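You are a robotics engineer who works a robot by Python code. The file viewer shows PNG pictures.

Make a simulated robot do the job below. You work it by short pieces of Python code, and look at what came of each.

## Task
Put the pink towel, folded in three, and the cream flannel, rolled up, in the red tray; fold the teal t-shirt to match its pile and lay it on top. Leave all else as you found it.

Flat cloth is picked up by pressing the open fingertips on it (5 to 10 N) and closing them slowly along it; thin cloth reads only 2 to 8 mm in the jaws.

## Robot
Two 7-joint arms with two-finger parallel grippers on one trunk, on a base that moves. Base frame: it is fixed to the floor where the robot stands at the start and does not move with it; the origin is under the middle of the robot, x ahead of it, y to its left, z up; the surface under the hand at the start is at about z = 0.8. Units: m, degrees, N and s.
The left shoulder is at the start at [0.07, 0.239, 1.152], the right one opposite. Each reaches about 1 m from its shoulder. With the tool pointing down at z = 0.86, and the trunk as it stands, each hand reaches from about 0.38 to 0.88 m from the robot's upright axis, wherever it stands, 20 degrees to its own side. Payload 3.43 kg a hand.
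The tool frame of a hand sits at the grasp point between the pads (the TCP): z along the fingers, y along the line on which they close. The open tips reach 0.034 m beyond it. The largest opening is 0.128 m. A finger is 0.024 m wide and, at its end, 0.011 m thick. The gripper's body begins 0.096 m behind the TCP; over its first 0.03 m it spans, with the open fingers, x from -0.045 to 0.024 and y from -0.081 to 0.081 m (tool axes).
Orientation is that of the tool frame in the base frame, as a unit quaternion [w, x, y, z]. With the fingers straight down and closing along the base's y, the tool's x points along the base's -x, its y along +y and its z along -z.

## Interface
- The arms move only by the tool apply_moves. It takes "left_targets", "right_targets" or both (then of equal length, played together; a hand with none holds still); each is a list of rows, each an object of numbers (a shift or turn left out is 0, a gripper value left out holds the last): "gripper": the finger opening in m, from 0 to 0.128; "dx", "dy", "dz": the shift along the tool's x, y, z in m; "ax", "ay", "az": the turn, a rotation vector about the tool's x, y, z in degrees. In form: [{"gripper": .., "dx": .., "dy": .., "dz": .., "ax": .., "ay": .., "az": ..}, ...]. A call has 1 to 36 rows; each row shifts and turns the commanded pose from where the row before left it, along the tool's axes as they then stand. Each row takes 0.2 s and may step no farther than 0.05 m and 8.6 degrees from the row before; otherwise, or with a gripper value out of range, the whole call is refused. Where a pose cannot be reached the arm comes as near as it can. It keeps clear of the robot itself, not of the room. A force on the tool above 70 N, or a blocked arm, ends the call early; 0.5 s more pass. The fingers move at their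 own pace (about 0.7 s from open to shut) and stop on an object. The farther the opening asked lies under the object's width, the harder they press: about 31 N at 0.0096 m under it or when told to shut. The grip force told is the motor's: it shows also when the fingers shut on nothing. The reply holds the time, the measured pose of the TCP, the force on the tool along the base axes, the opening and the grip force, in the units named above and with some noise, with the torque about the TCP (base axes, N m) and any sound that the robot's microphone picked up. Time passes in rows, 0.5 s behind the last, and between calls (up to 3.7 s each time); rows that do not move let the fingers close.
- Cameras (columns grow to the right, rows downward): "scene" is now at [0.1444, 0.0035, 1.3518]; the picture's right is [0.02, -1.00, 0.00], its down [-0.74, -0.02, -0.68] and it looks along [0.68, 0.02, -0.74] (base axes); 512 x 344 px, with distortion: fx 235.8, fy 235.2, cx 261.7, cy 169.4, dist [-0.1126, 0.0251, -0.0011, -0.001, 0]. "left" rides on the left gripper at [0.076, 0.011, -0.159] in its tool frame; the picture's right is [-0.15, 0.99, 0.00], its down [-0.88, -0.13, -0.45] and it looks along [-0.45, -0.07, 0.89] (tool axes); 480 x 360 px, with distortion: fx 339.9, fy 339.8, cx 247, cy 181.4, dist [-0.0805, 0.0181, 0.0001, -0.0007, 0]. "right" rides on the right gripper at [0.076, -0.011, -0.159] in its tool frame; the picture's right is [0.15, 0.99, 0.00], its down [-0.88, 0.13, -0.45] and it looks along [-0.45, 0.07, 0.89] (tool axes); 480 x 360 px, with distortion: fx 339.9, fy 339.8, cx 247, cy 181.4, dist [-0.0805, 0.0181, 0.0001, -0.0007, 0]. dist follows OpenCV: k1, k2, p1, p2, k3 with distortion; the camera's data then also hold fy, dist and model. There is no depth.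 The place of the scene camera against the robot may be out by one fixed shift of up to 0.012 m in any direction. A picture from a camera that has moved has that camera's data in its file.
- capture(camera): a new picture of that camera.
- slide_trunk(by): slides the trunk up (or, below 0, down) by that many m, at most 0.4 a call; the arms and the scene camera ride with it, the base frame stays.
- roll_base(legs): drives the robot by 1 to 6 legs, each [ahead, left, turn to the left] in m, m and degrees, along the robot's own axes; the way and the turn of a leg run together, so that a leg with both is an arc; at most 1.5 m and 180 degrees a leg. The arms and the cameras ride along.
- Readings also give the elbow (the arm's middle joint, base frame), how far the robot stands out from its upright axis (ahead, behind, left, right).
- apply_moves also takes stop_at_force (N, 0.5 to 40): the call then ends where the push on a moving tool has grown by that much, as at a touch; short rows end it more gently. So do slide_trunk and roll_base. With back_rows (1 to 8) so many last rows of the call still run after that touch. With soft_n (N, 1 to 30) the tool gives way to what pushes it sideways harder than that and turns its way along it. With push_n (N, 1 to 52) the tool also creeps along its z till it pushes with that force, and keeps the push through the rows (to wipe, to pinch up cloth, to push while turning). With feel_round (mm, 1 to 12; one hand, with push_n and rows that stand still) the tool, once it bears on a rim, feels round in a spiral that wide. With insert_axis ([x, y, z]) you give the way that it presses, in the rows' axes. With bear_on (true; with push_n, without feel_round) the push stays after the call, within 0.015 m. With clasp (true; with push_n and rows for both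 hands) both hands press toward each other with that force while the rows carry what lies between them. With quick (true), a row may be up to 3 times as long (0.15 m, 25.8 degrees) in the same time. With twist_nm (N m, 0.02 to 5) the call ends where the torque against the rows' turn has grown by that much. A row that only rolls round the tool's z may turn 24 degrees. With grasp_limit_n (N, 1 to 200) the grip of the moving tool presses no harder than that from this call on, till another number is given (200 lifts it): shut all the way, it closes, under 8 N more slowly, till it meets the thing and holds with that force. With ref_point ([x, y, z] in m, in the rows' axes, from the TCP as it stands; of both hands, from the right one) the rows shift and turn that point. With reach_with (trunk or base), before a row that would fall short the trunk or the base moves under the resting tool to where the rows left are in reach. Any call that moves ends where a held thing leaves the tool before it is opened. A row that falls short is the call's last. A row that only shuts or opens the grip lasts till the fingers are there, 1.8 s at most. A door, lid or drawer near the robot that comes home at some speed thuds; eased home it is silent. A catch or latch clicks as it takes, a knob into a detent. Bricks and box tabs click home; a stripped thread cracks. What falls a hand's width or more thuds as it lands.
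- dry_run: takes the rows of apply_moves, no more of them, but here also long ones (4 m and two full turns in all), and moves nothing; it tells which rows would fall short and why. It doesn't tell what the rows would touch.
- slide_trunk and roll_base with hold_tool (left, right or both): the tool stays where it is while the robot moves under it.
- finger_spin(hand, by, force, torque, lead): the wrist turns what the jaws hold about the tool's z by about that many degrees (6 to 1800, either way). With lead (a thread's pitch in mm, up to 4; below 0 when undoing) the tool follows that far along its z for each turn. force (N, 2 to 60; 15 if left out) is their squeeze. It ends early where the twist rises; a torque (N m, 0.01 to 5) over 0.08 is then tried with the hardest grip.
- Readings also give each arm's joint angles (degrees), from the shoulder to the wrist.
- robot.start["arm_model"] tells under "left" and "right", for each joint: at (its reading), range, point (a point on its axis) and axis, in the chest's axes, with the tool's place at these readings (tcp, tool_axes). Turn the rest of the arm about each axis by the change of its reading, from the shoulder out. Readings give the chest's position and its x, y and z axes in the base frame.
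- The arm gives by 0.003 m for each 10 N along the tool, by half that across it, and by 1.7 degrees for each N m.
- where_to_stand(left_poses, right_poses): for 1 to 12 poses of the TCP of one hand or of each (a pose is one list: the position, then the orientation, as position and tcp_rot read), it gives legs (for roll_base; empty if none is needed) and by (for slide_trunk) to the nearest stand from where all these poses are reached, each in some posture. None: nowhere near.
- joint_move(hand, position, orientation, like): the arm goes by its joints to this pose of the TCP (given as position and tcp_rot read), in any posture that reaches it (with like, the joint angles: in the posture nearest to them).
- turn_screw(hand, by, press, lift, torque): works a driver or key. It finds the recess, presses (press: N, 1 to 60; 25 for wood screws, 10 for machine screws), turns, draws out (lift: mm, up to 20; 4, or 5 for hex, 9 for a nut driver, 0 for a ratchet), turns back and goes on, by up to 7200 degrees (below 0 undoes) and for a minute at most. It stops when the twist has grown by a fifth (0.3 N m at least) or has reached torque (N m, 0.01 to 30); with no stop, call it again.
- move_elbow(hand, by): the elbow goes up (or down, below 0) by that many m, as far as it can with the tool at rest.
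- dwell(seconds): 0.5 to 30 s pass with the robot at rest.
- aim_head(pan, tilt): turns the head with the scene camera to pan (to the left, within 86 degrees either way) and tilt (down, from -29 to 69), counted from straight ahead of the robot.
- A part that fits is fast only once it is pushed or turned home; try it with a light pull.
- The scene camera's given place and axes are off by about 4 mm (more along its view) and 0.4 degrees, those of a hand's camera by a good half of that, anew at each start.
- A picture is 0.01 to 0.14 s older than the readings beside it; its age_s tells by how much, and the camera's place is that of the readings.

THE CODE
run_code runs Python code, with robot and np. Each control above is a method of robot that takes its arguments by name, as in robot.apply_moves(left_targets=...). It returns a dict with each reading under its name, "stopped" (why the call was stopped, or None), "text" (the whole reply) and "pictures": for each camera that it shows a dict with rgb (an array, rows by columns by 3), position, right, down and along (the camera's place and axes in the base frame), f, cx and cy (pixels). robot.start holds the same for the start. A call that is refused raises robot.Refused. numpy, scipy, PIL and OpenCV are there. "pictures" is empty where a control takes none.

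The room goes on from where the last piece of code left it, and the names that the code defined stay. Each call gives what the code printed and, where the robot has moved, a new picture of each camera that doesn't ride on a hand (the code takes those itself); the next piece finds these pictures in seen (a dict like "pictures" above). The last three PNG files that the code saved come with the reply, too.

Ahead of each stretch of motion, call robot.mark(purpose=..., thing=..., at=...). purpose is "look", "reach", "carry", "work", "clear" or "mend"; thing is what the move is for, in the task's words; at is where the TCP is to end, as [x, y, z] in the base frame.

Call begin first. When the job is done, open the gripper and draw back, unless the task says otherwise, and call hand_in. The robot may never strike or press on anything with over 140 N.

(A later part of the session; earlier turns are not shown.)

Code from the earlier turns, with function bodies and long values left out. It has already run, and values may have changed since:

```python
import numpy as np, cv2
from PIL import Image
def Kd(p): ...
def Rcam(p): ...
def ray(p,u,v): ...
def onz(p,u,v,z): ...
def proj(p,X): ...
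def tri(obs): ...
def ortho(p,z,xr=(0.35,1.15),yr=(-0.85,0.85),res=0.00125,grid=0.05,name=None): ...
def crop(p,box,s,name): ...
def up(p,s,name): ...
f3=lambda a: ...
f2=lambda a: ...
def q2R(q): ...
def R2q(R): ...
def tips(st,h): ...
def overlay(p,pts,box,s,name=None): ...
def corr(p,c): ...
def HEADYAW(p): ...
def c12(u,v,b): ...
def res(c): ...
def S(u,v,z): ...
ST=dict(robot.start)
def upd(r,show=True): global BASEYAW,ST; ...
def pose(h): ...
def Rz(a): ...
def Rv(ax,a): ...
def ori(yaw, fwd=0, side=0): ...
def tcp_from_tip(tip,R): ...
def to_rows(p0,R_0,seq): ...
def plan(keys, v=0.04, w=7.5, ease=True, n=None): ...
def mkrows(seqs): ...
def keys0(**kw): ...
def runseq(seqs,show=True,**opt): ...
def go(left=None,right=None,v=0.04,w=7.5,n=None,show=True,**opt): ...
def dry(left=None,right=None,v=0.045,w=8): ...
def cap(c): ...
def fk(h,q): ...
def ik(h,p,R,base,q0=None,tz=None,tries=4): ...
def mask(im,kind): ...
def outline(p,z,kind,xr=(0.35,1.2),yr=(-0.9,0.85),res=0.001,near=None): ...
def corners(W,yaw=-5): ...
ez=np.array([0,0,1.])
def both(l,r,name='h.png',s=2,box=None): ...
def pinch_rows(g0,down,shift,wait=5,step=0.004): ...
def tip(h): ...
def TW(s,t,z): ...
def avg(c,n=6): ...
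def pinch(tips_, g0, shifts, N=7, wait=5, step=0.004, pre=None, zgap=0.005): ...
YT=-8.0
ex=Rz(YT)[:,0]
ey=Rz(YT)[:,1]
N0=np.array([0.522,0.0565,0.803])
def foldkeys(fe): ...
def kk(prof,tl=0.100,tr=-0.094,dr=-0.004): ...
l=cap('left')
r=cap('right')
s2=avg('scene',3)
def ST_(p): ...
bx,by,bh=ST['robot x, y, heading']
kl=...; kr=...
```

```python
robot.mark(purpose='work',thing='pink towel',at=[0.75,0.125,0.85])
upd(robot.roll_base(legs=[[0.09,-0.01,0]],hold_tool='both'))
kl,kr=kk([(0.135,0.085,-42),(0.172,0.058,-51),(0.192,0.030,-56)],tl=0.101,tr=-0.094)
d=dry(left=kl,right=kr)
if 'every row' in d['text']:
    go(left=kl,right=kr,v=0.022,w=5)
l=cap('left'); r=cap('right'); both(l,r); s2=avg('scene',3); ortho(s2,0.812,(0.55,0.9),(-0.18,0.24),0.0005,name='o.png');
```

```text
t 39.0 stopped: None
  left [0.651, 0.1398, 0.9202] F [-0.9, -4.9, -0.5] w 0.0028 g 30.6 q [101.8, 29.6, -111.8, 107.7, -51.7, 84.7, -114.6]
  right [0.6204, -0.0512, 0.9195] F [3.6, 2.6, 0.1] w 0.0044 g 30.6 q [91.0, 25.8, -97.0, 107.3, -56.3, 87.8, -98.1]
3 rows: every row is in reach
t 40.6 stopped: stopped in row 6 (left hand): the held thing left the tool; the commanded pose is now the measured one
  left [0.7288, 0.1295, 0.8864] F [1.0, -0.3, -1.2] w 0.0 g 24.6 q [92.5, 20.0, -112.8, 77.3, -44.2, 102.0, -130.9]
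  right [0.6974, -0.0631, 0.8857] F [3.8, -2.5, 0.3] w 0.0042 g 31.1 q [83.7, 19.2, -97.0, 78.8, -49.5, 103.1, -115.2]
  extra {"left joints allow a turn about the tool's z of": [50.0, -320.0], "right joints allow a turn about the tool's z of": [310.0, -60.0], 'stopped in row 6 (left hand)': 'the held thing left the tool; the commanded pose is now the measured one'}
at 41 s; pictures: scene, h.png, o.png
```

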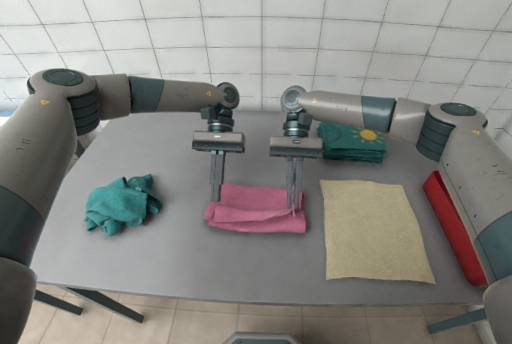

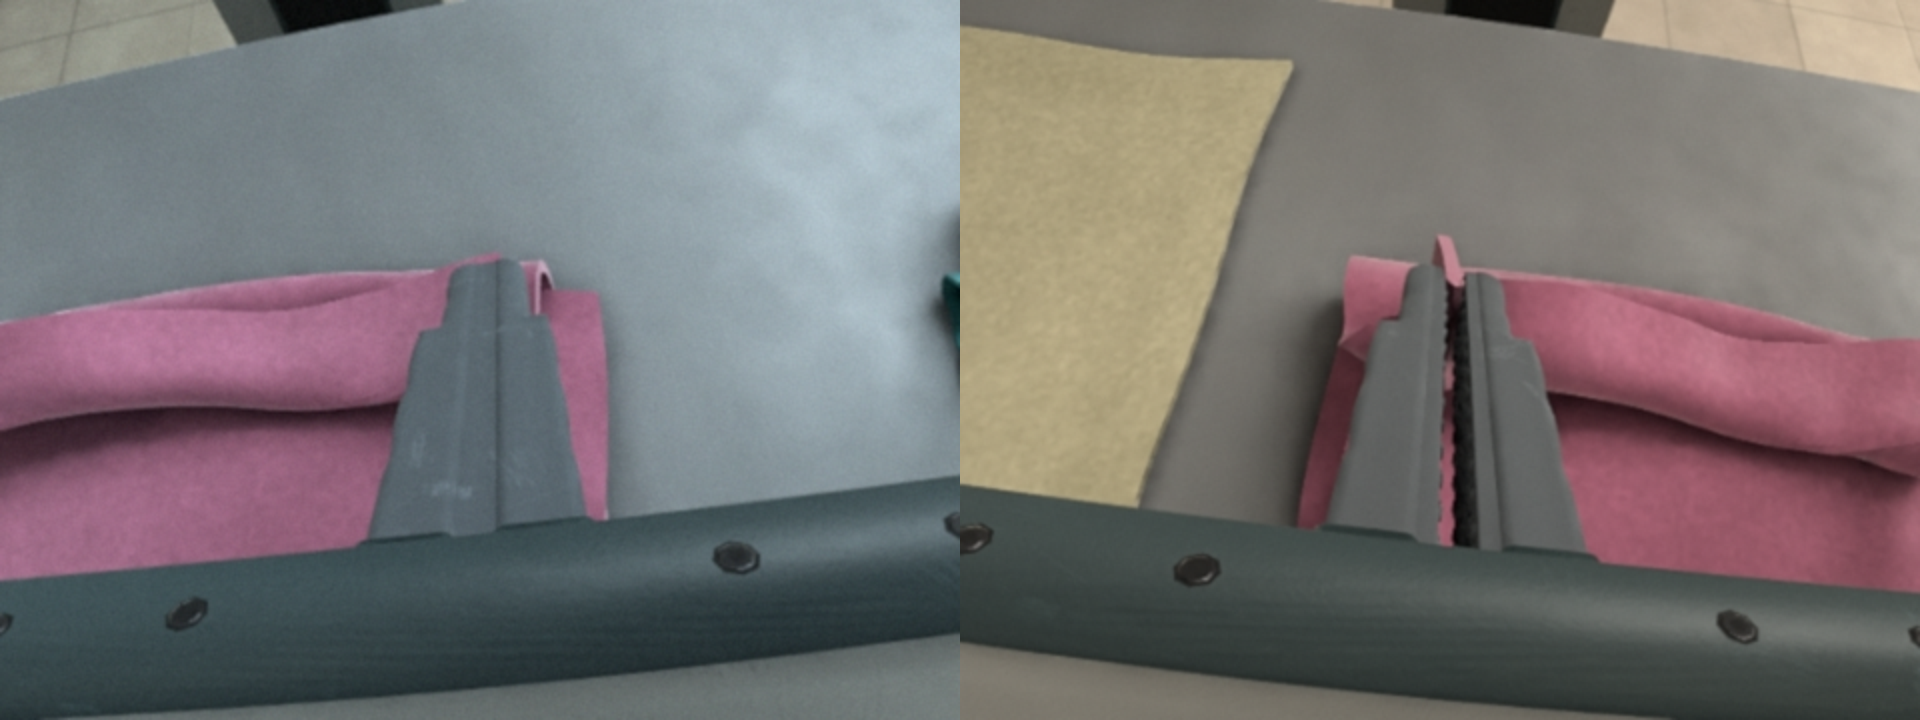

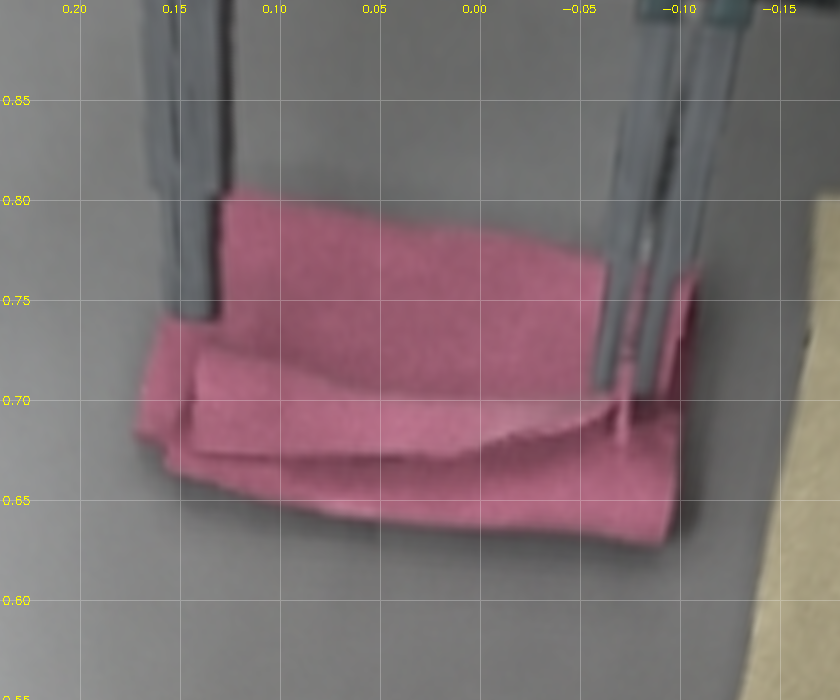

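```python
def o2px(p,x,y,z): return proj(p,[x,y,z])[0]
u,v=o2px(s2,0.672,0.143,0.812); print(u,v)
print(tri([(s2,u,v),(l,f2(500),f2(253))]))
crop(s2,(195,175,315,245),10,'c.png')
crop(l,(150,100,330,270),6,'l.png')
crop(r,(170,100,480,270),4,'r.png')
```

```text
213.3207474158868 222.34198116748448
(array([0.66296069, 0.14025379, 0.82730674]), [array([-0.1,  0. ]), array([-0.3,  0.1])])
at 41 s; pictures: c.png, l.png, r.png
```

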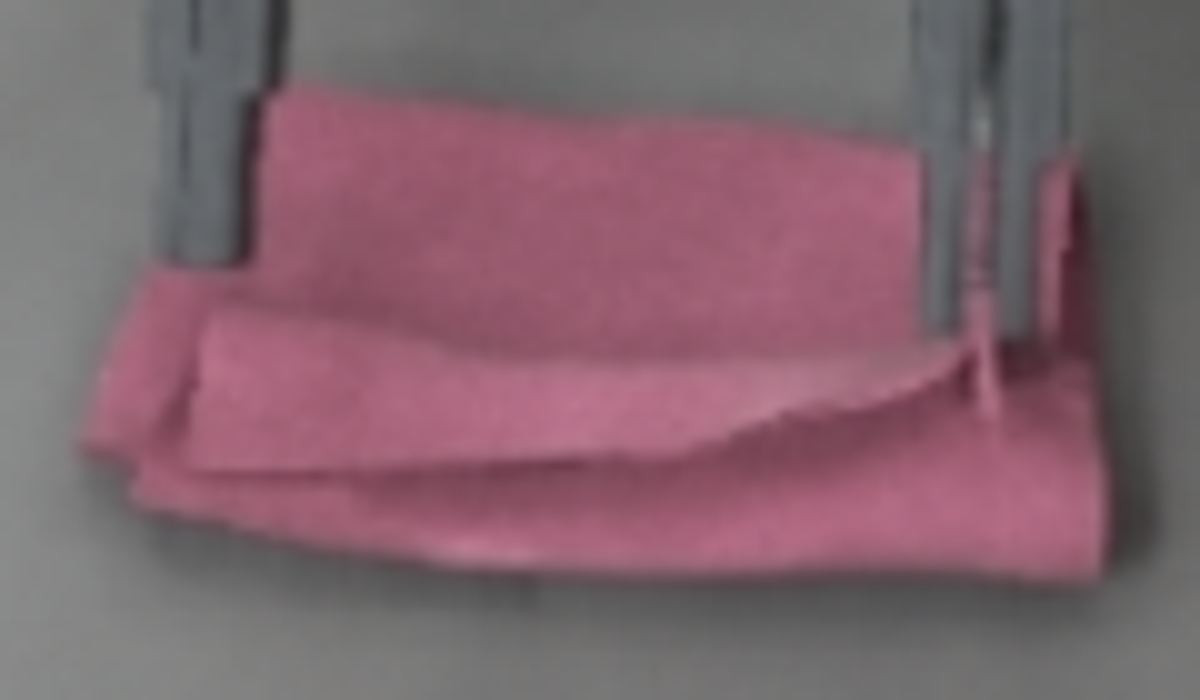

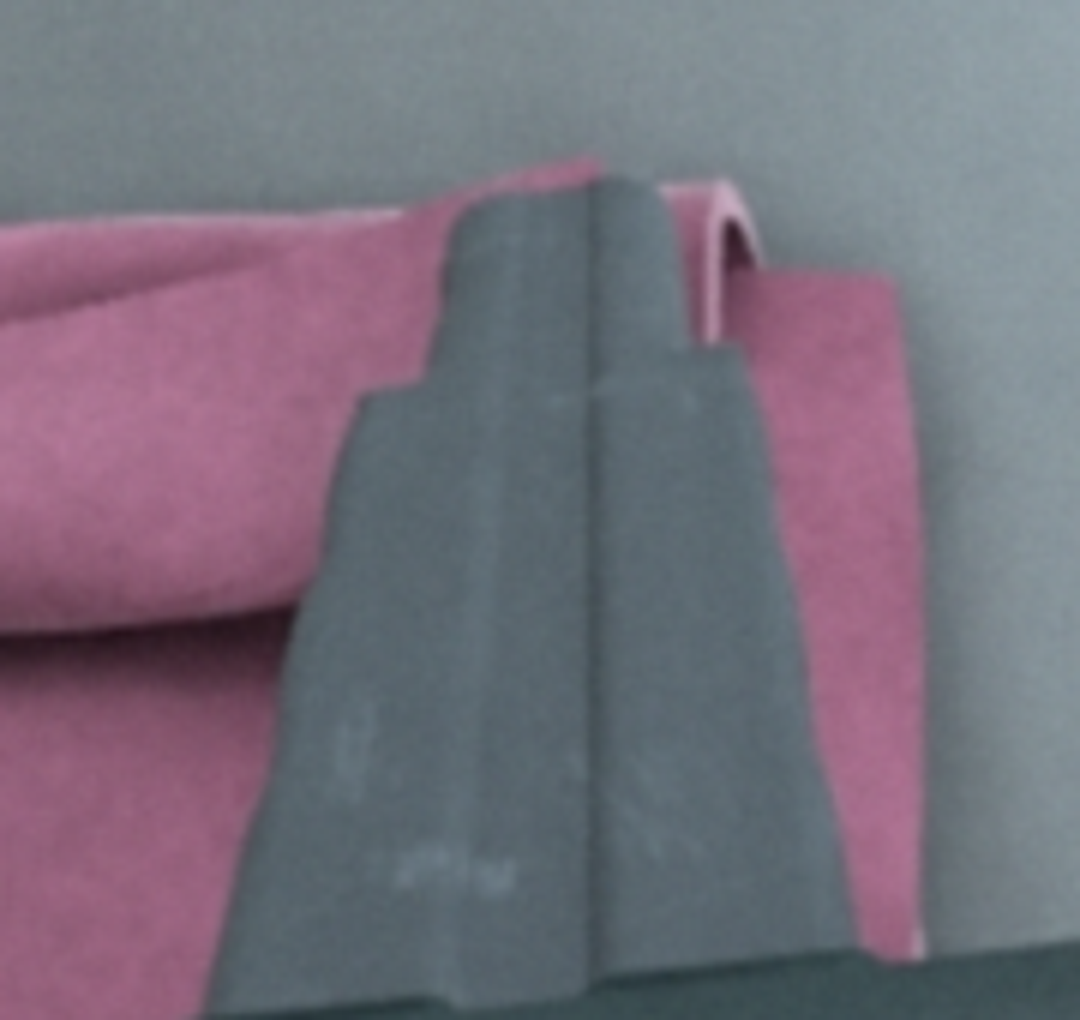

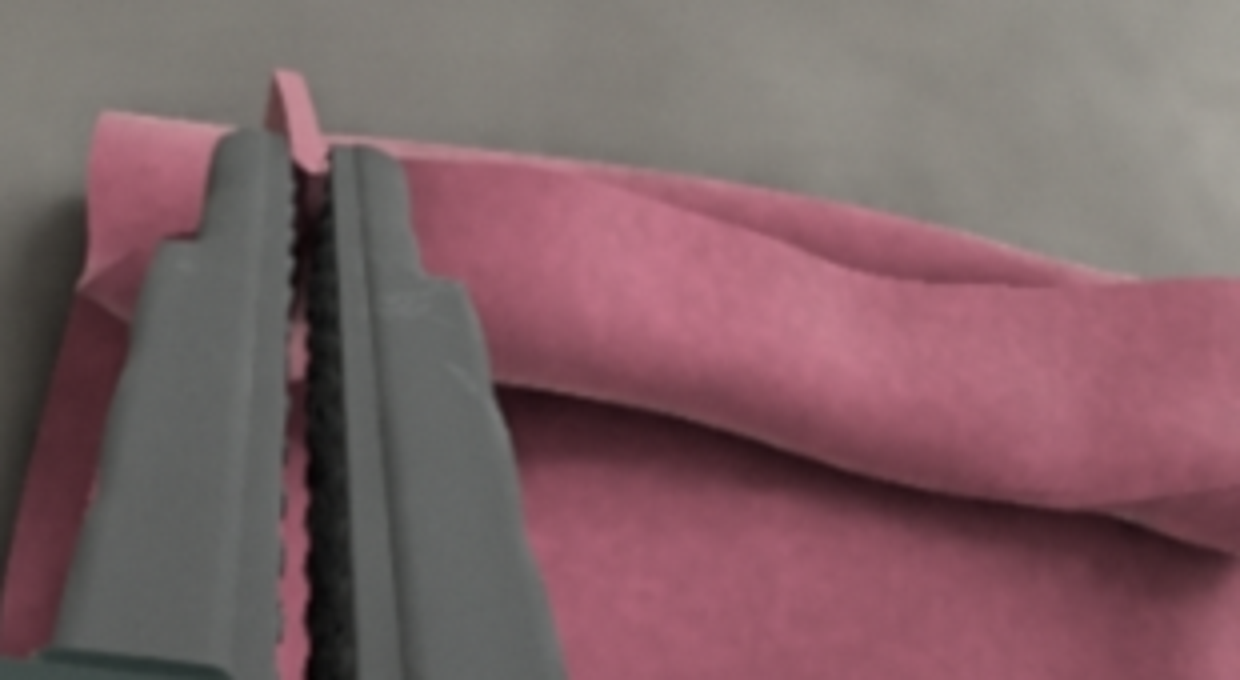

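```python
def c2p(uv,o,s_): return (o[0]+(uv[0]+.5)/s_-.5,o[1]+(uv[1]+.5)/s_-.5)
def match_curve(pa,uv,pb,curve,zs=np.arange(0.80,0.90,0.0005)):
    C=np.array(curve); D=np.vstack([np.linspace(C[i],C[i+1],30) for i in range(len(C)-1)])
    X=np.array([onz(pa,uv[0],uv[1],z) for z in zs]); U=proj(pb,X)
    d=np.linalg.norm(U[:,None]-D[None],axis=2).min(1); i=d.argmin(); return X[i],d[i]
cur=[c2p(a,(170,100),4) for a in [(420,160),(560,170),(700,208),(800,248),(880,280),(1000,288),(1100,281),(1240,278)]]
for a in [(400,466),(500,461),(600,455),(690,452),(800,412)]:
    X,d=match_curve(s2,c2p(a,(195,175),10),r,cur); print(ST_(X),round(X[2],3),round(d,1))
print('fold corner L',tri([(s2,*c2p((135,497),(195,175),10)),(l,*c2p((725,185),(150,100),6))]))
print('inner corner L',tri([(s2,*c2p((80,445),(195,175),10)),(l,*c2p((895,277),(150,100),6))]))
Rt=ori(YT)
kl=[(tcp_from_tip(TW(0.12,0.08,0.062),ori(YT,-25)),ori(YT,-25),0.03),(tcp_from_tip(TW(0.105,0.068,0.035),Rt),Rt,0.045)]
dry(left=kl)
```

```text
[0.138 0.049] 0.823 0.4
[0.141 0.024] 0.824 0.3
[ 0.141 -0.002] 0.832 0.3
[ 0.139 -0.025] 0.839 0.2
[ 0.145 -0.052] 0.853 0.4
fold corner L (array([0.6645162 , 0.15565577, 0.81618641]), [array([-0., -0.]), array([-0.1,  0.1])])
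inner corner L (array([0.68271504, 0.17284744, 0.81332594]), [array([-0.2, -0. ]), array([-0.7,  0.3])])
7 rows: every row is in reach
at 41 s; pictures: scene
```

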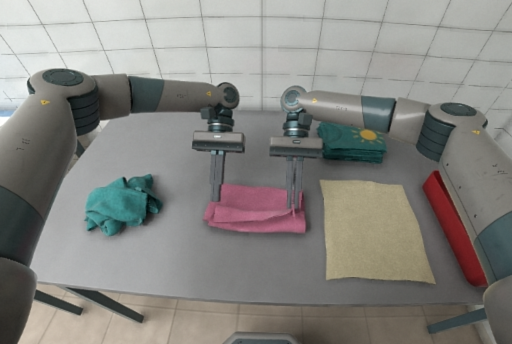

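```python
def K(s_,t,z,f=0,g=None,side=0,yaw=None):
    R=ori(YT if yaw is None else yaw,f,side); return (tcp_from_tip(TW(s_,t,z),R),R,g)
robot.mark(purpose='mend',thing='pink towel',at=list(K(0.16,0.066,0.014)[0]))
go(left=[K(0.125,0.082,0.060,-25,0.03),K(0.104,0.066,0.035,0,0.045),K(0.106,0.066,0.0145,0)],v=0.025,w=7,show=False)
go(left=[K(0.155,0.066,0.0135,0)],right=[K(0.186,-0.094,0.036,-56)],v=0.012,w=4)
l=cap('left'); r=cap('right'); both(l,r); s2=avg('scene',3); crop(s2,(195,165,315,245),8,'c.png')
```

```text
t 44.9 stopped: None
  left [0.6846, 0.1004, 0.8507] F [-0.1, 0.9, 0.2] w 0.0448 g 0.1 q [105.1, 25.1, -119.5, 123.5, -91.1, 63.5, -87.8]
  right [0.7211, -0.0669, 0.858] F [3.9, -2.5, 0.5] w 0.0042 g 30.9 q [82.2, 14.6, -102.0, 65.7, -46.2, 107.4, -124.0]
  extra {"left joints allow a turn about the tool's z of": [80.0, -260.0], "right joints allow a turn about the tool's z of": [320.0, -50.0]}
at 45 s; pictures: scene, h.png, c.png
```

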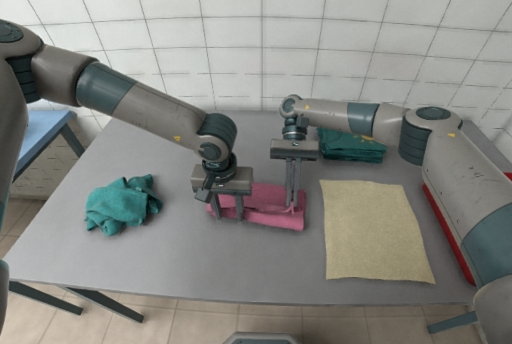

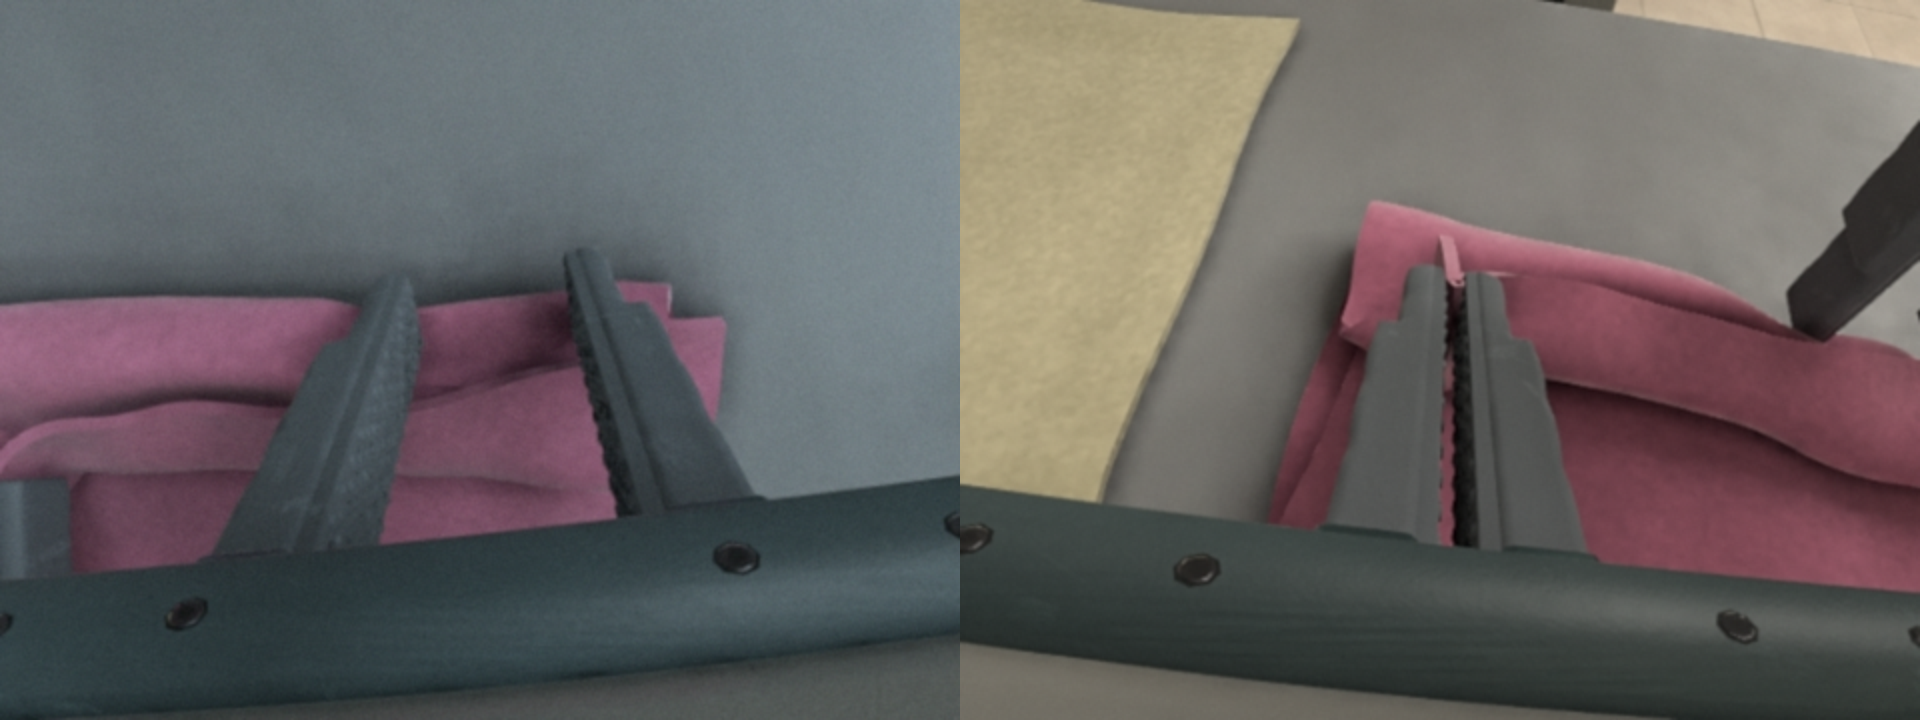

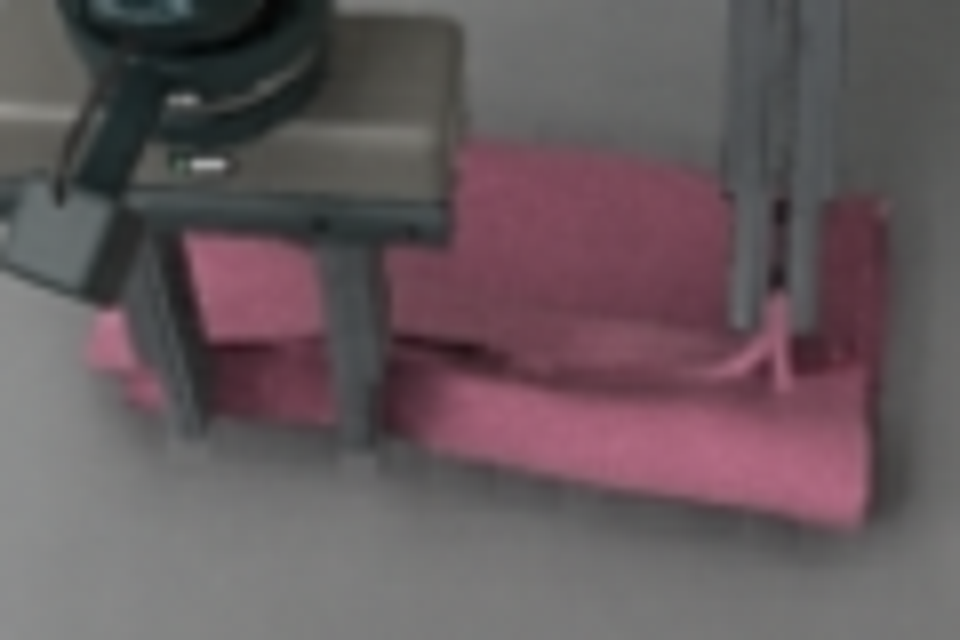

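```python
cur=[(f2(u),f2(v)) for u,v in [(20,430),(90,415),(200,402),(270,406),(420,403),(500,378),(570,365)]]
for a in [(210,346),(300,341),(400,340),(480,350),(540,372),(620,378),(700,376)]:
    X,d=match_curve(s2,c2p(a,(195,165),8),l,cur); print('edge',ST_(X),round(X[2],3),round(d,1))
for uv in [(200,470),(440,478),(590,492)]: print('bend',[ST_(onz(l,f2(uv[0]),f2(uv[1]),z)) for z in(0.822,0.83)])
for uv in [(1600,390),(1750,425),(1900,485)]: print('bend r',[ST_(onz(r,f2(uv[0]-960),f2(uv[1]),z)) for z in(0.815,0.822)])
for uv in [(50,300),(250,296),(500,298),(668,285)]: print('apex',ST_(onz(l,f2(uv[0]),f2(uv[1]),0.815)))
for uv in [(1375,202),(1550,250),(1700,278)]: print('apex r',ST_(onz(r,f2(uv[0]-960),f2(uv[1]),0.82)))
```

```text
edge [0.164 0.088] 0.843 7.0
edge [0.175 0.061] 0.832 0.0
edge [0.172 0.027] 0.841 0.1
edge [ 0.144 -0.003] 0.881 0.2
edge [ 0.189 -0.018] 0.802 1.4
edge [ 0.167 -0.046] 0.835 0.3
edge [ 0.164 -0.071] 0.845 0.3
bend [array([ 0.2  , -0.043]), array([ 0.195, -0.038])]
bend [array([0.215, 0.039]), array([0.209, 0.04 ])]
bend [array([0.229, 0.089]), array([0.222, 0.088])]
bend r [array([ 0.197, -0.041]), array([ 0.2  , -0.044])]
bend r [array([0.203, 0.011]), array([0.206, 0.007])]
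bend r [array([0.218, 0.064]), array([0.221, 0.058])]
apex [ 0.135 -0.074]
apex [ 0.144 -0.009]
apex [0.156 0.068]
apex [0.159 0.12 ]
apex r [ 0.134 -0.126]
apex r [ 0.145 -0.06 ]
apex r [ 0.147 -0.004]
at 45 s; pictures: none, as the robot has not moved
```

```python
robot.mark(purpose='mend',thing='pink towel',at=list(K(0.275,0.066,0.017)[0]))
go(left=[K(0.153,0.066,0.036),K(0.172,0.066,0.043),K(0.187,0.066,0.034),K(0.192,0.066,0.0195),K(0.23,0.066,0.0175),K(0.268,0.066,0.017)],v=0.012,w=7)
l=cap('left'); r=cap('right'); both(l,r); s2=avg('scene',3); crop(s2,(195,165,315,245),8,'c.png')
```

```text
t 48.2 stopped: None
  left [0.7962, 0.0845, 0.8534] F [0.1, -0.5, 1.0] w 0.0448 g 0.1 q [102.3, 22.8, -116.8, 102.5, -83.1, 66.4, -107.4]
  right [0.7212, -0.0664, 0.858] F [4.3, -2.2, 0.5] w 0.0042 g 31.7 q [82.2, 14.5, -102.0, 65.7, -46.1, 107.4, -124.0]
  extra {"left joints allow a turn about the tool's z of": [60.0, -290.0]}
at 48 s; pictures: scene, h.png, c.png
```

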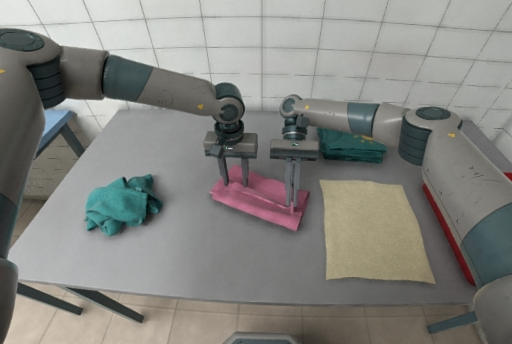

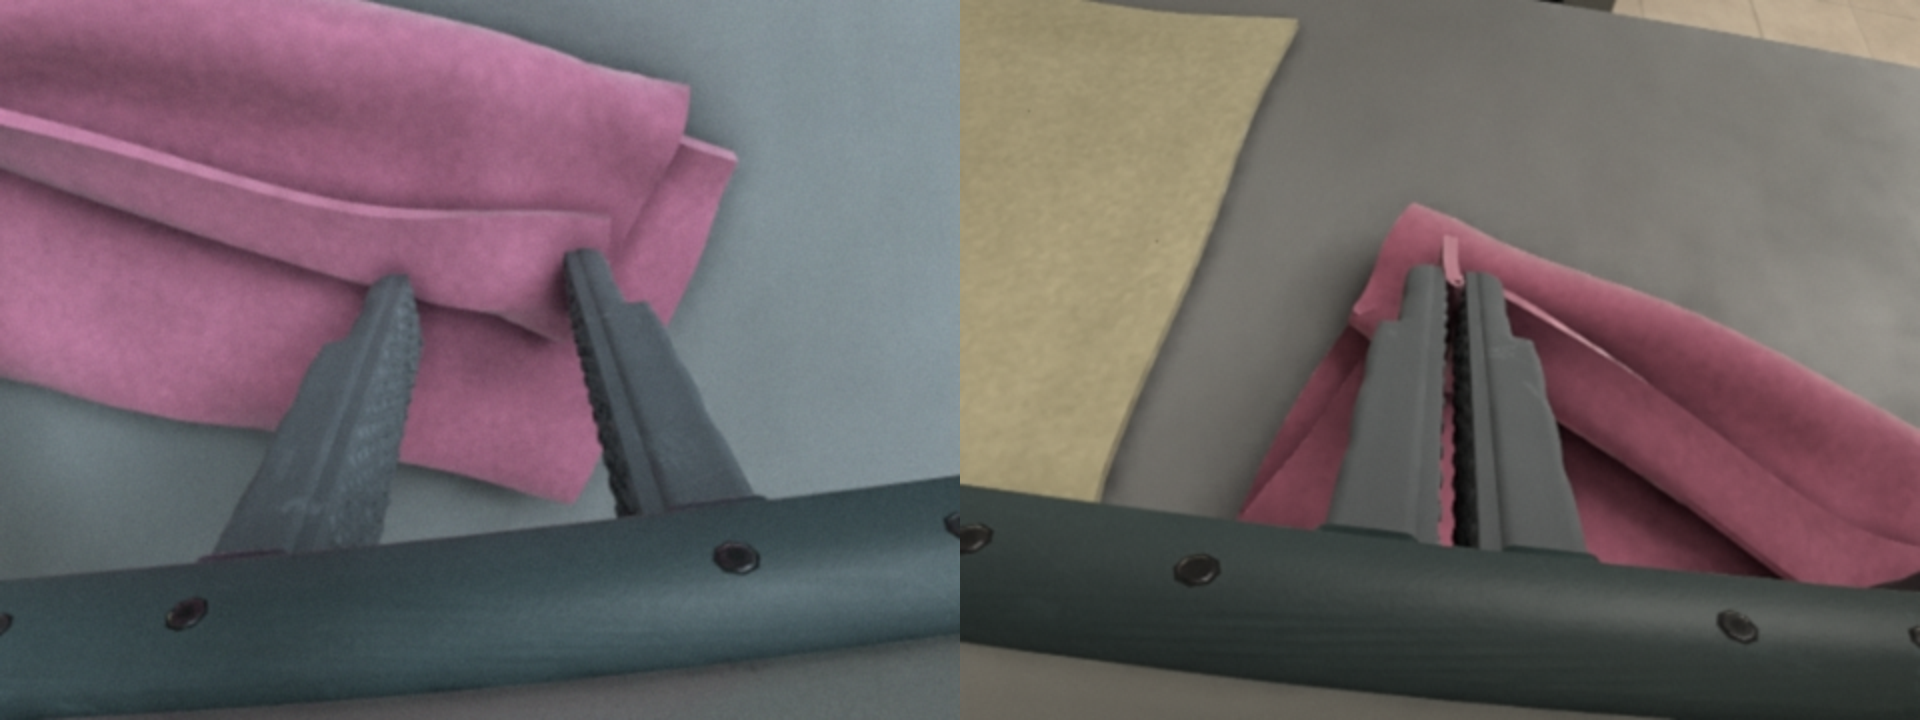

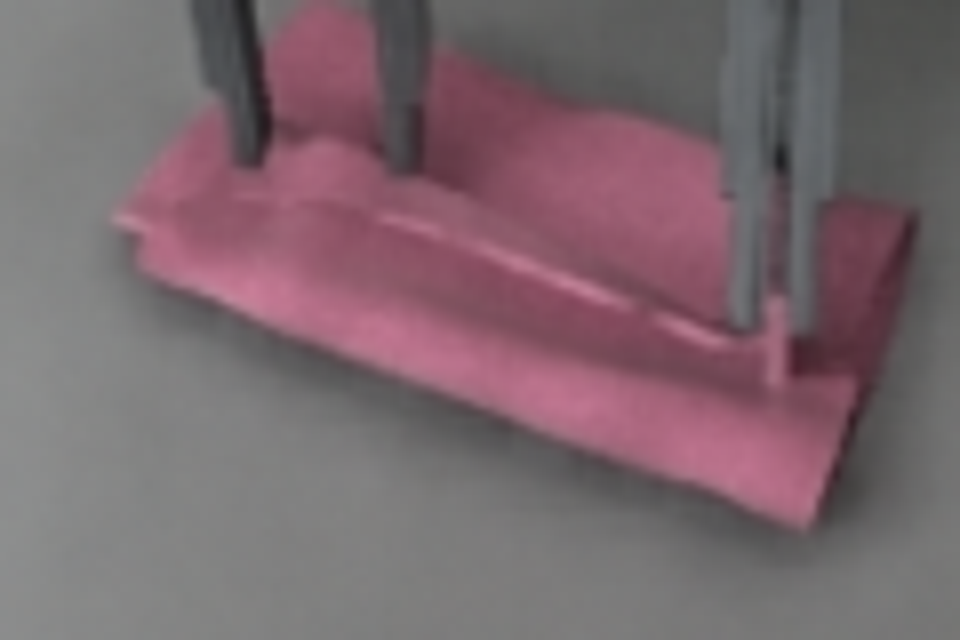

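```python
cur=[(f2(u),f2(v)) for u,v in [(0,115),(100,140),(200,168),(300,197),(370,211),(440,213),(520,211),(608,215)]]
cur_r=[(f2(u-960),f2(v)) for u,v in [(1505,293),(1570,333),(1645,378),(1720,440),(1790,497),(1850,525),(1915,542)]]
for a in [(240,199),(300,203),(380,216),(440,232),(520,264),(620,302),(700,338)]:
    X,d=match_curve(s2,c2p(a,(195,165),8),l,cur); X2,d2=match_curve(s2,c2p(a,(195,165),8),r,cur_r); print('edge',np.round(X,3),round(d,1),np.round(X2,3),round(d2,1))
for uv in [(0,172),(200,240),(370,287),(500,315),(555,340)]: print('bend',[np.round(onz(l,f2(uv[0]),f2(uv[1]),z),3) for z in(0.82,)])
for uv in [(1565,425),(1680,510),(1780,578)]: print('bend r',[np.round(onz(r,f2(uv[0]-960),f2(uv[1]),z),3) for z in(0.816,)])
print('corner',np.round(onz(l,f2(608),f2(215),0.823),3))
xr=(0.6,0.9);yr=(-0.15,0.2)
A=ortho(s2,0.815,xr,yr,0.0006); B=ortho(l,0.815,xr,yr,0.0006); C=ortho(r,0.815,xr,yr,0.0006)
Image.fromarray(np.hstack([A,B,C])).save('o3.png')
```

```text
edge [0.78  0.118 0.813] 0.5 [0.779 0.117 0.815] 45.7
edge [0.77  0.095 0.821] 0.2 [0.772 0.095 0.819] 17.3
edge [0.761 0.066 0.823] 0.3 [0.763 0.066 0.821] 0.3
edge [0.75  0.045 0.827] 0.3 [0.754 0.045 0.822] 0.4
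edge [0.731 0.018 0.833] 0.3 [0.733 0.018 0.829] 0.4
edge [ 0.707 -0.014  0.84 ] 0.3 [ 0.711 -0.015  0.836] 0.5
edge [ 0.707 -0.042  0.817] 13.2 [ 0.694 -0.039  0.837] 0.4
bend [array([ 0.717, -0.042,  0.82 ])]
bend [array([0.753, 0.006, 0.82 ])]
bend [array([0.782, 0.049, 0.82 ])]
bend [array([0.801, 0.085, 0.82 ])]
bend [array([0.815, 0.099, 0.82 ])]
bend r [array([ 0.724, -0.026,  0.816])]
bend r [array([0.753, 0.008, 0.816])]
bend r [array([0.775, 0.036, 0.816])]
corner [0.779 0.123 0.823]
at 48 s; pictures: o3.png
```

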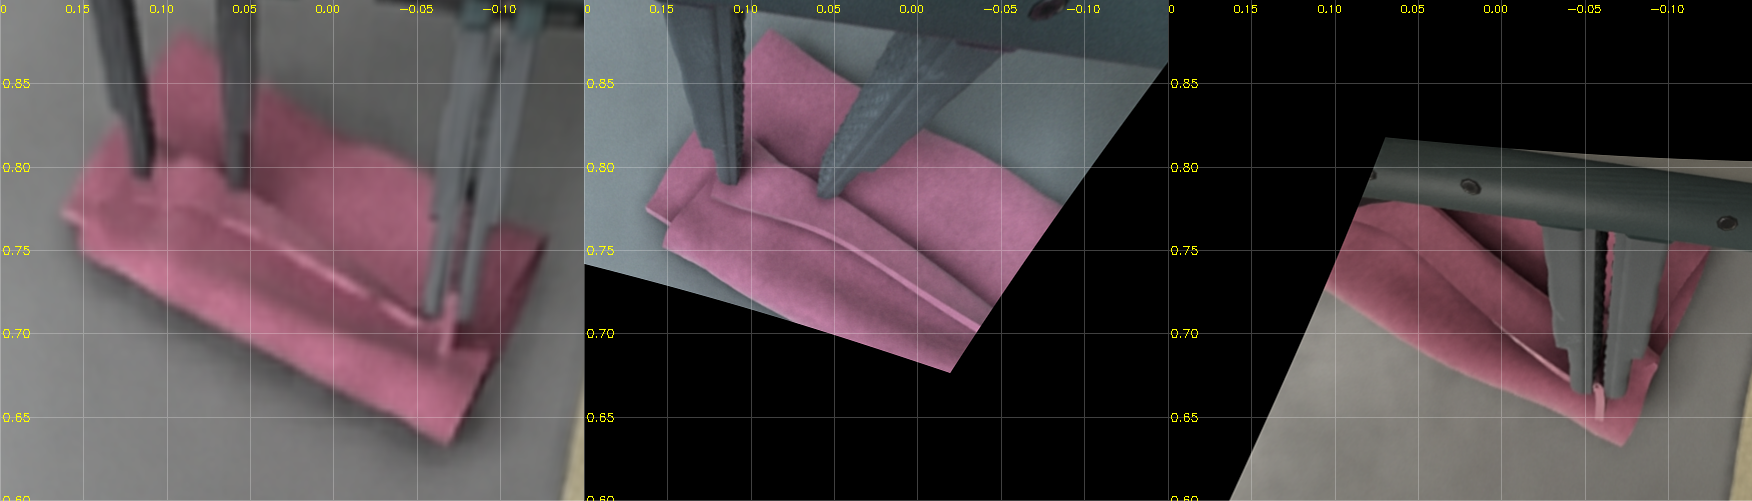

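```python
YT=-29.5; ex=Rz(YT)[:,0]; ey=Rz(YT)[:,1]; N0=np.array([0.6925,0.041,0.803])  # middle of the near fold
print(ST_(tip('left')),ST_(tip('right')),[ST_(np.array(p+(0.82,))) for p in[(0.752,0.045),(0.762,0.066),(0.771,0.095),(0.779,0.123),(0.782,0.049),(0.801,0.085),(0.882,0.088),(0.76,-0.127)]])
pl,Rl=pose('left'); tr=tip('right'); Rr=ori(YT,-56)
kl=[(pl+0.025*ez,Rl,0.045),K(0.066,0.065,0.045,0,0.04,yaw=YT+90)]
kr=[(tcp_from_tip(tr,ori(-12,-56)),ori(-12,-56)),(tcp_from_tip(tr+0.004*ex,Rr),Rr)]
d=dry(left=kl,right=kr)
if 'every row' in d['text']:
    robot.mark(purpose='mend',thing='pink towel',at=list(kl[-1][0]))
    go(left=kl,right=kr,v=0.025,w=8)
    l=cap('left'); r=cap('right'); both(l,r); s2=avg('scene',3); crop(s2,(195,155,325,245),8,'c.png')
```

```text
[0.069 0.089] [ 0.052 -0.09 ] [array([0.05 , 0.033]), array([0.048, 0.056]), array([0.042, 0.086]), array([0.035, 0.114]), array([0.074, 0.051]), array([0.073, 0.092]), array([0.142, 0.134]), array([ 0.141, -0.113])]
10 rows: every row is in reach
t 51.2 stopped: None
  left [0.7824, 0.0644, 0.8817] F [0.0, 0.5, 0.3] w 0.0398 g 0.1 q [108.2, 19.4, -120.2, 104.1, -78.0, 63.3, -37.4]
  right [0.7211, -0.0791, 0.8581] F [5.1, -1.4, 0.9] w 0.0042 g 30.6 q [80.7, 25.2, -99.1, 74.3, -41.5, 94.0, -110.8]
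  extra {"left joints allow a turn about the tool's z of": [130.0, -220.0], "right joints allow a turn about the tool's z of": [310.0, -70.0]}
at 51 s; pictures: scene, h.png, c.png
```

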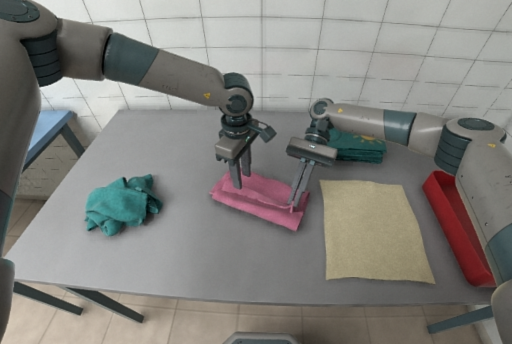

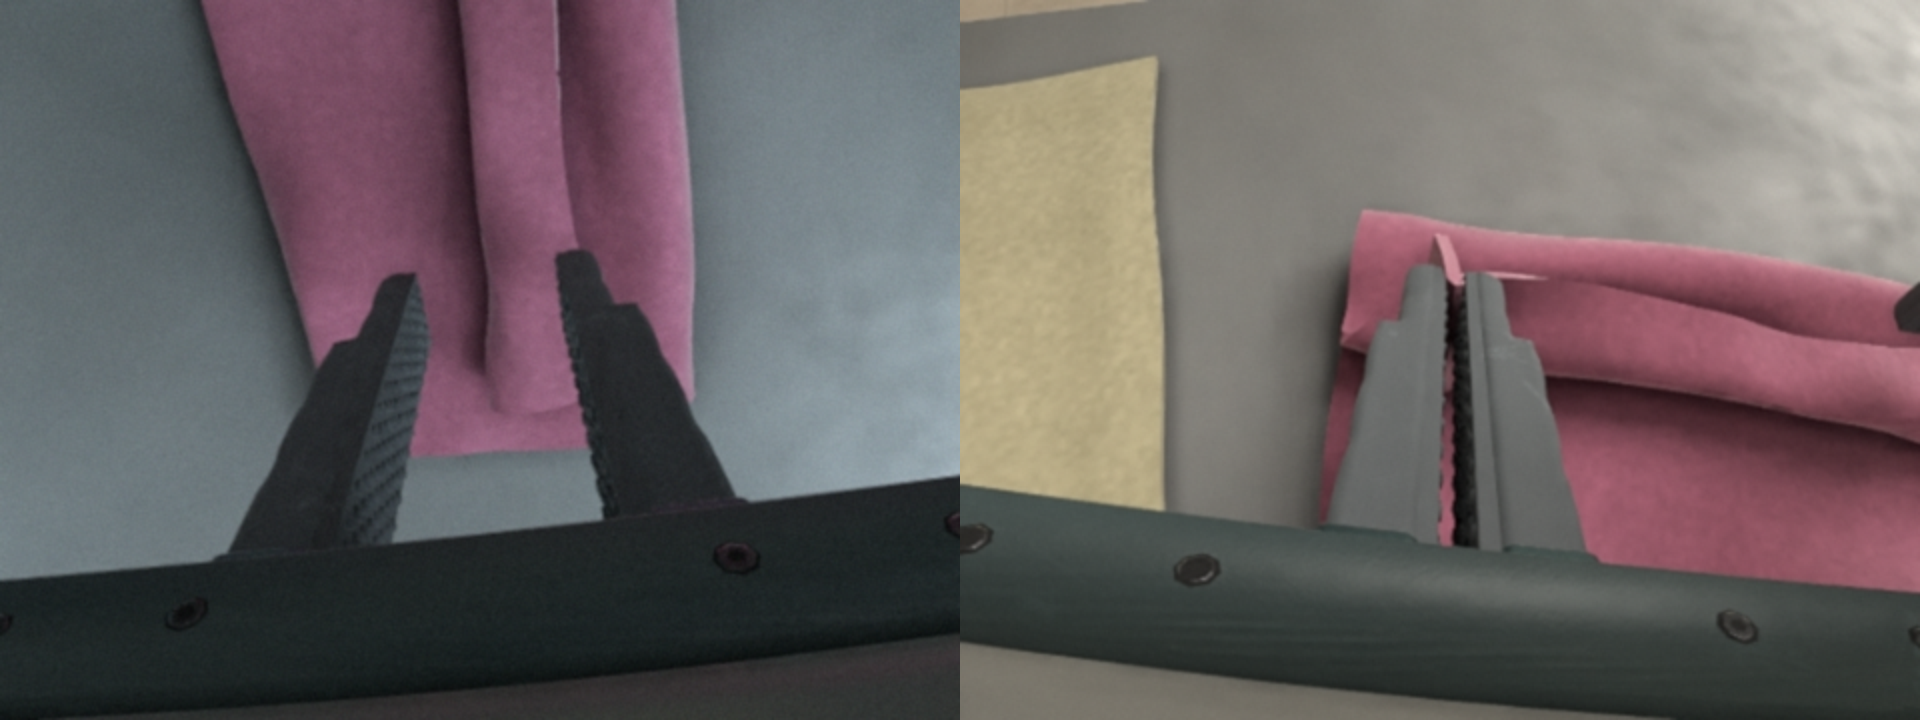

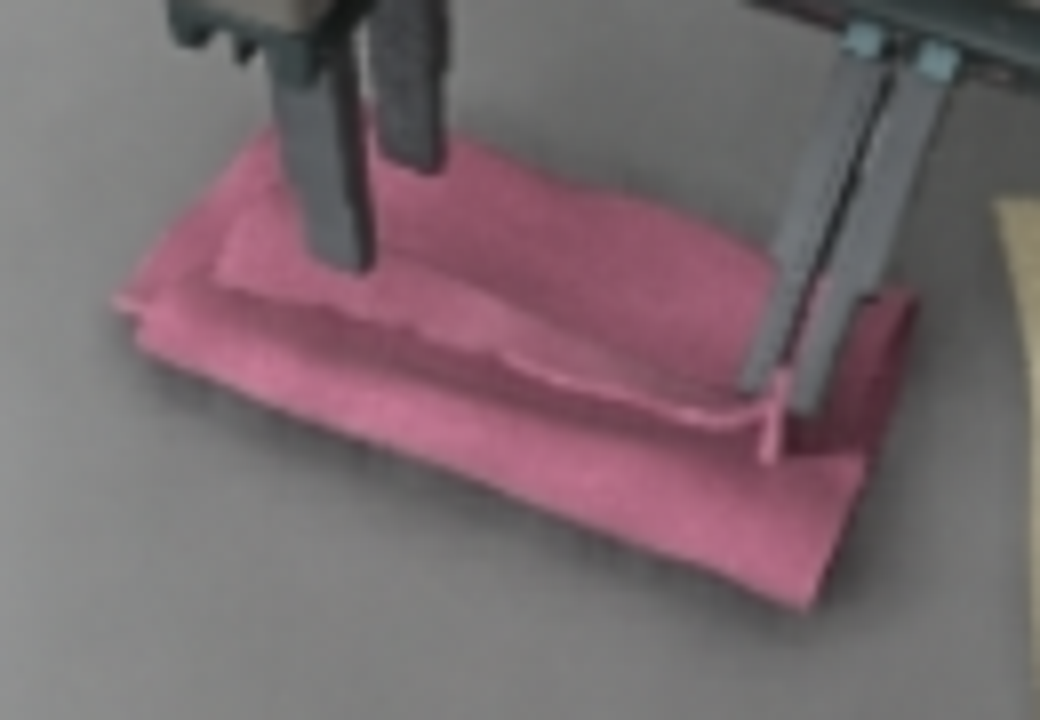

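```python
cur=[(f2(u),f2(v)) for u,v in [(556,0),(559,75),(562,150),(570,210),(577,248)]]
cur_r=[(f2(u-960),f2(v)) for u,v in [(1490,274),(1550,279),(1620,286),(1700,305),(1780,332),(1850,343),(1915,350)]]
for a in [(220,285),(280,292),(340,308),(410,330),(500,355),(560,380),(620,398)]:
    X,d=match_curve(s2,c2p(a,(195,155),8),l,cur); X2,d2=match_curve(s2,c2p(a,(195,155),8),r,cur_r); print('edge',ST_(X),np.round(X[2],3),round(d,1),ST_(X2),np.round(X2[2],3),round(d2,1))
for uv in [(462,0),(475,200),(488,330),(497,410)]: print('bend',ST_(onz(l,f2(uv[0]),f2(uv[1]),0.818)))
for uv in [(678,0),(690,200),(693,395)]: print('apex',ST_(onz(l,f2(uv[0]),f2(uv[1]),0.812)))
for uv in [(556,0),(562,150),(577,248)]: print('edge',[ST_(onz(l,f2(uv[0]),f2(uv[1]),z)) for z in(0.82,0.83)])
```

```text
edge [0.037 0.118] 0.807 64.3 [0.03  0.112] 0.818 29.4
edge [0.036 0.09 ] 0.82 38.8 [0.034 0.089] 0.822 8.2
edge [0.037 0.066] 0.823 8.0 [0.037 0.065] 0.824 0.2
edge [0.04  0.039] 0.823 0.1 [0.039 0.038] 0.825 0.5
edge [0.039 0.003] 0.831 0.3 [0.039 0.003] 0.831 0.6
edge [ 0.04  -0.019] 0.829 9.4 [ 0.037 -0.021] 0.833 0.4
edge [ 0.051 -0.037] 0.814 47.6 [ 0.038 -0.042] 0.836 0.6
bend [ 0.064 -0.019]
bend [0.07  0.041]
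bend [0.073 0.088]
bend [0.074 0.121]
apex [-0.001 -0.01 ]
apex [-0.003  0.053]
apex [-0.002  0.13 ]
edge [array([ 0.036, -0.015]), array([ 0.037, -0.015])]
edge [array([0.04 , 0.028]), array([0.04 , 0.026])]
edge [array([0.038, 0.061]), array([0.039, 0.058])]
at 51 s; pictures: none, as the robot has not moved
```

```python
Y9=YT+90
robot.mark(purpose='mend',thing='pink towel',at=list(K(0.10,0.012,0.021,yaw=Y9)[0]))
go(left=[K(0.056,0.02,0.043,0,0.054,yaw=Y9),K(0.055,0.008,0.030,yaw=Y9),K(0.060,0.008,0.0215,yaw=Y9),K(0.075,0.010,0.020,yaw=Y9),K(0.096,0.016,0.020,yaw=Y9)],v=0.012,w=8)
l=cap('left'); r=cap('right'); both(l,r); s2=avg('scene',3); crop(s2,(195,155,325,245),8,'c.png')
```

```text
t 54.3 stopped: None
  left [0.7838, 0.0074, 0.8572] F [0.2, 0.3, 0.1] w 0.054 g 0.0 q [104.8, 11.9, -119.3, 97.8, -77.9, 62.7, -35.5]
  right [0.7213, -0.0788, 0.8582] F [5.0, -1.5, 0.4] w 0.0042 g 30.6 q [80.8, 25.1, -99.0, 74.3, -41.5, 94.0, -110.7]
  extra {"left joints allow a turn about the tool's z of": [130.0, -220.0]}
at 54 s; pictures: scene, h.png, c.png
```

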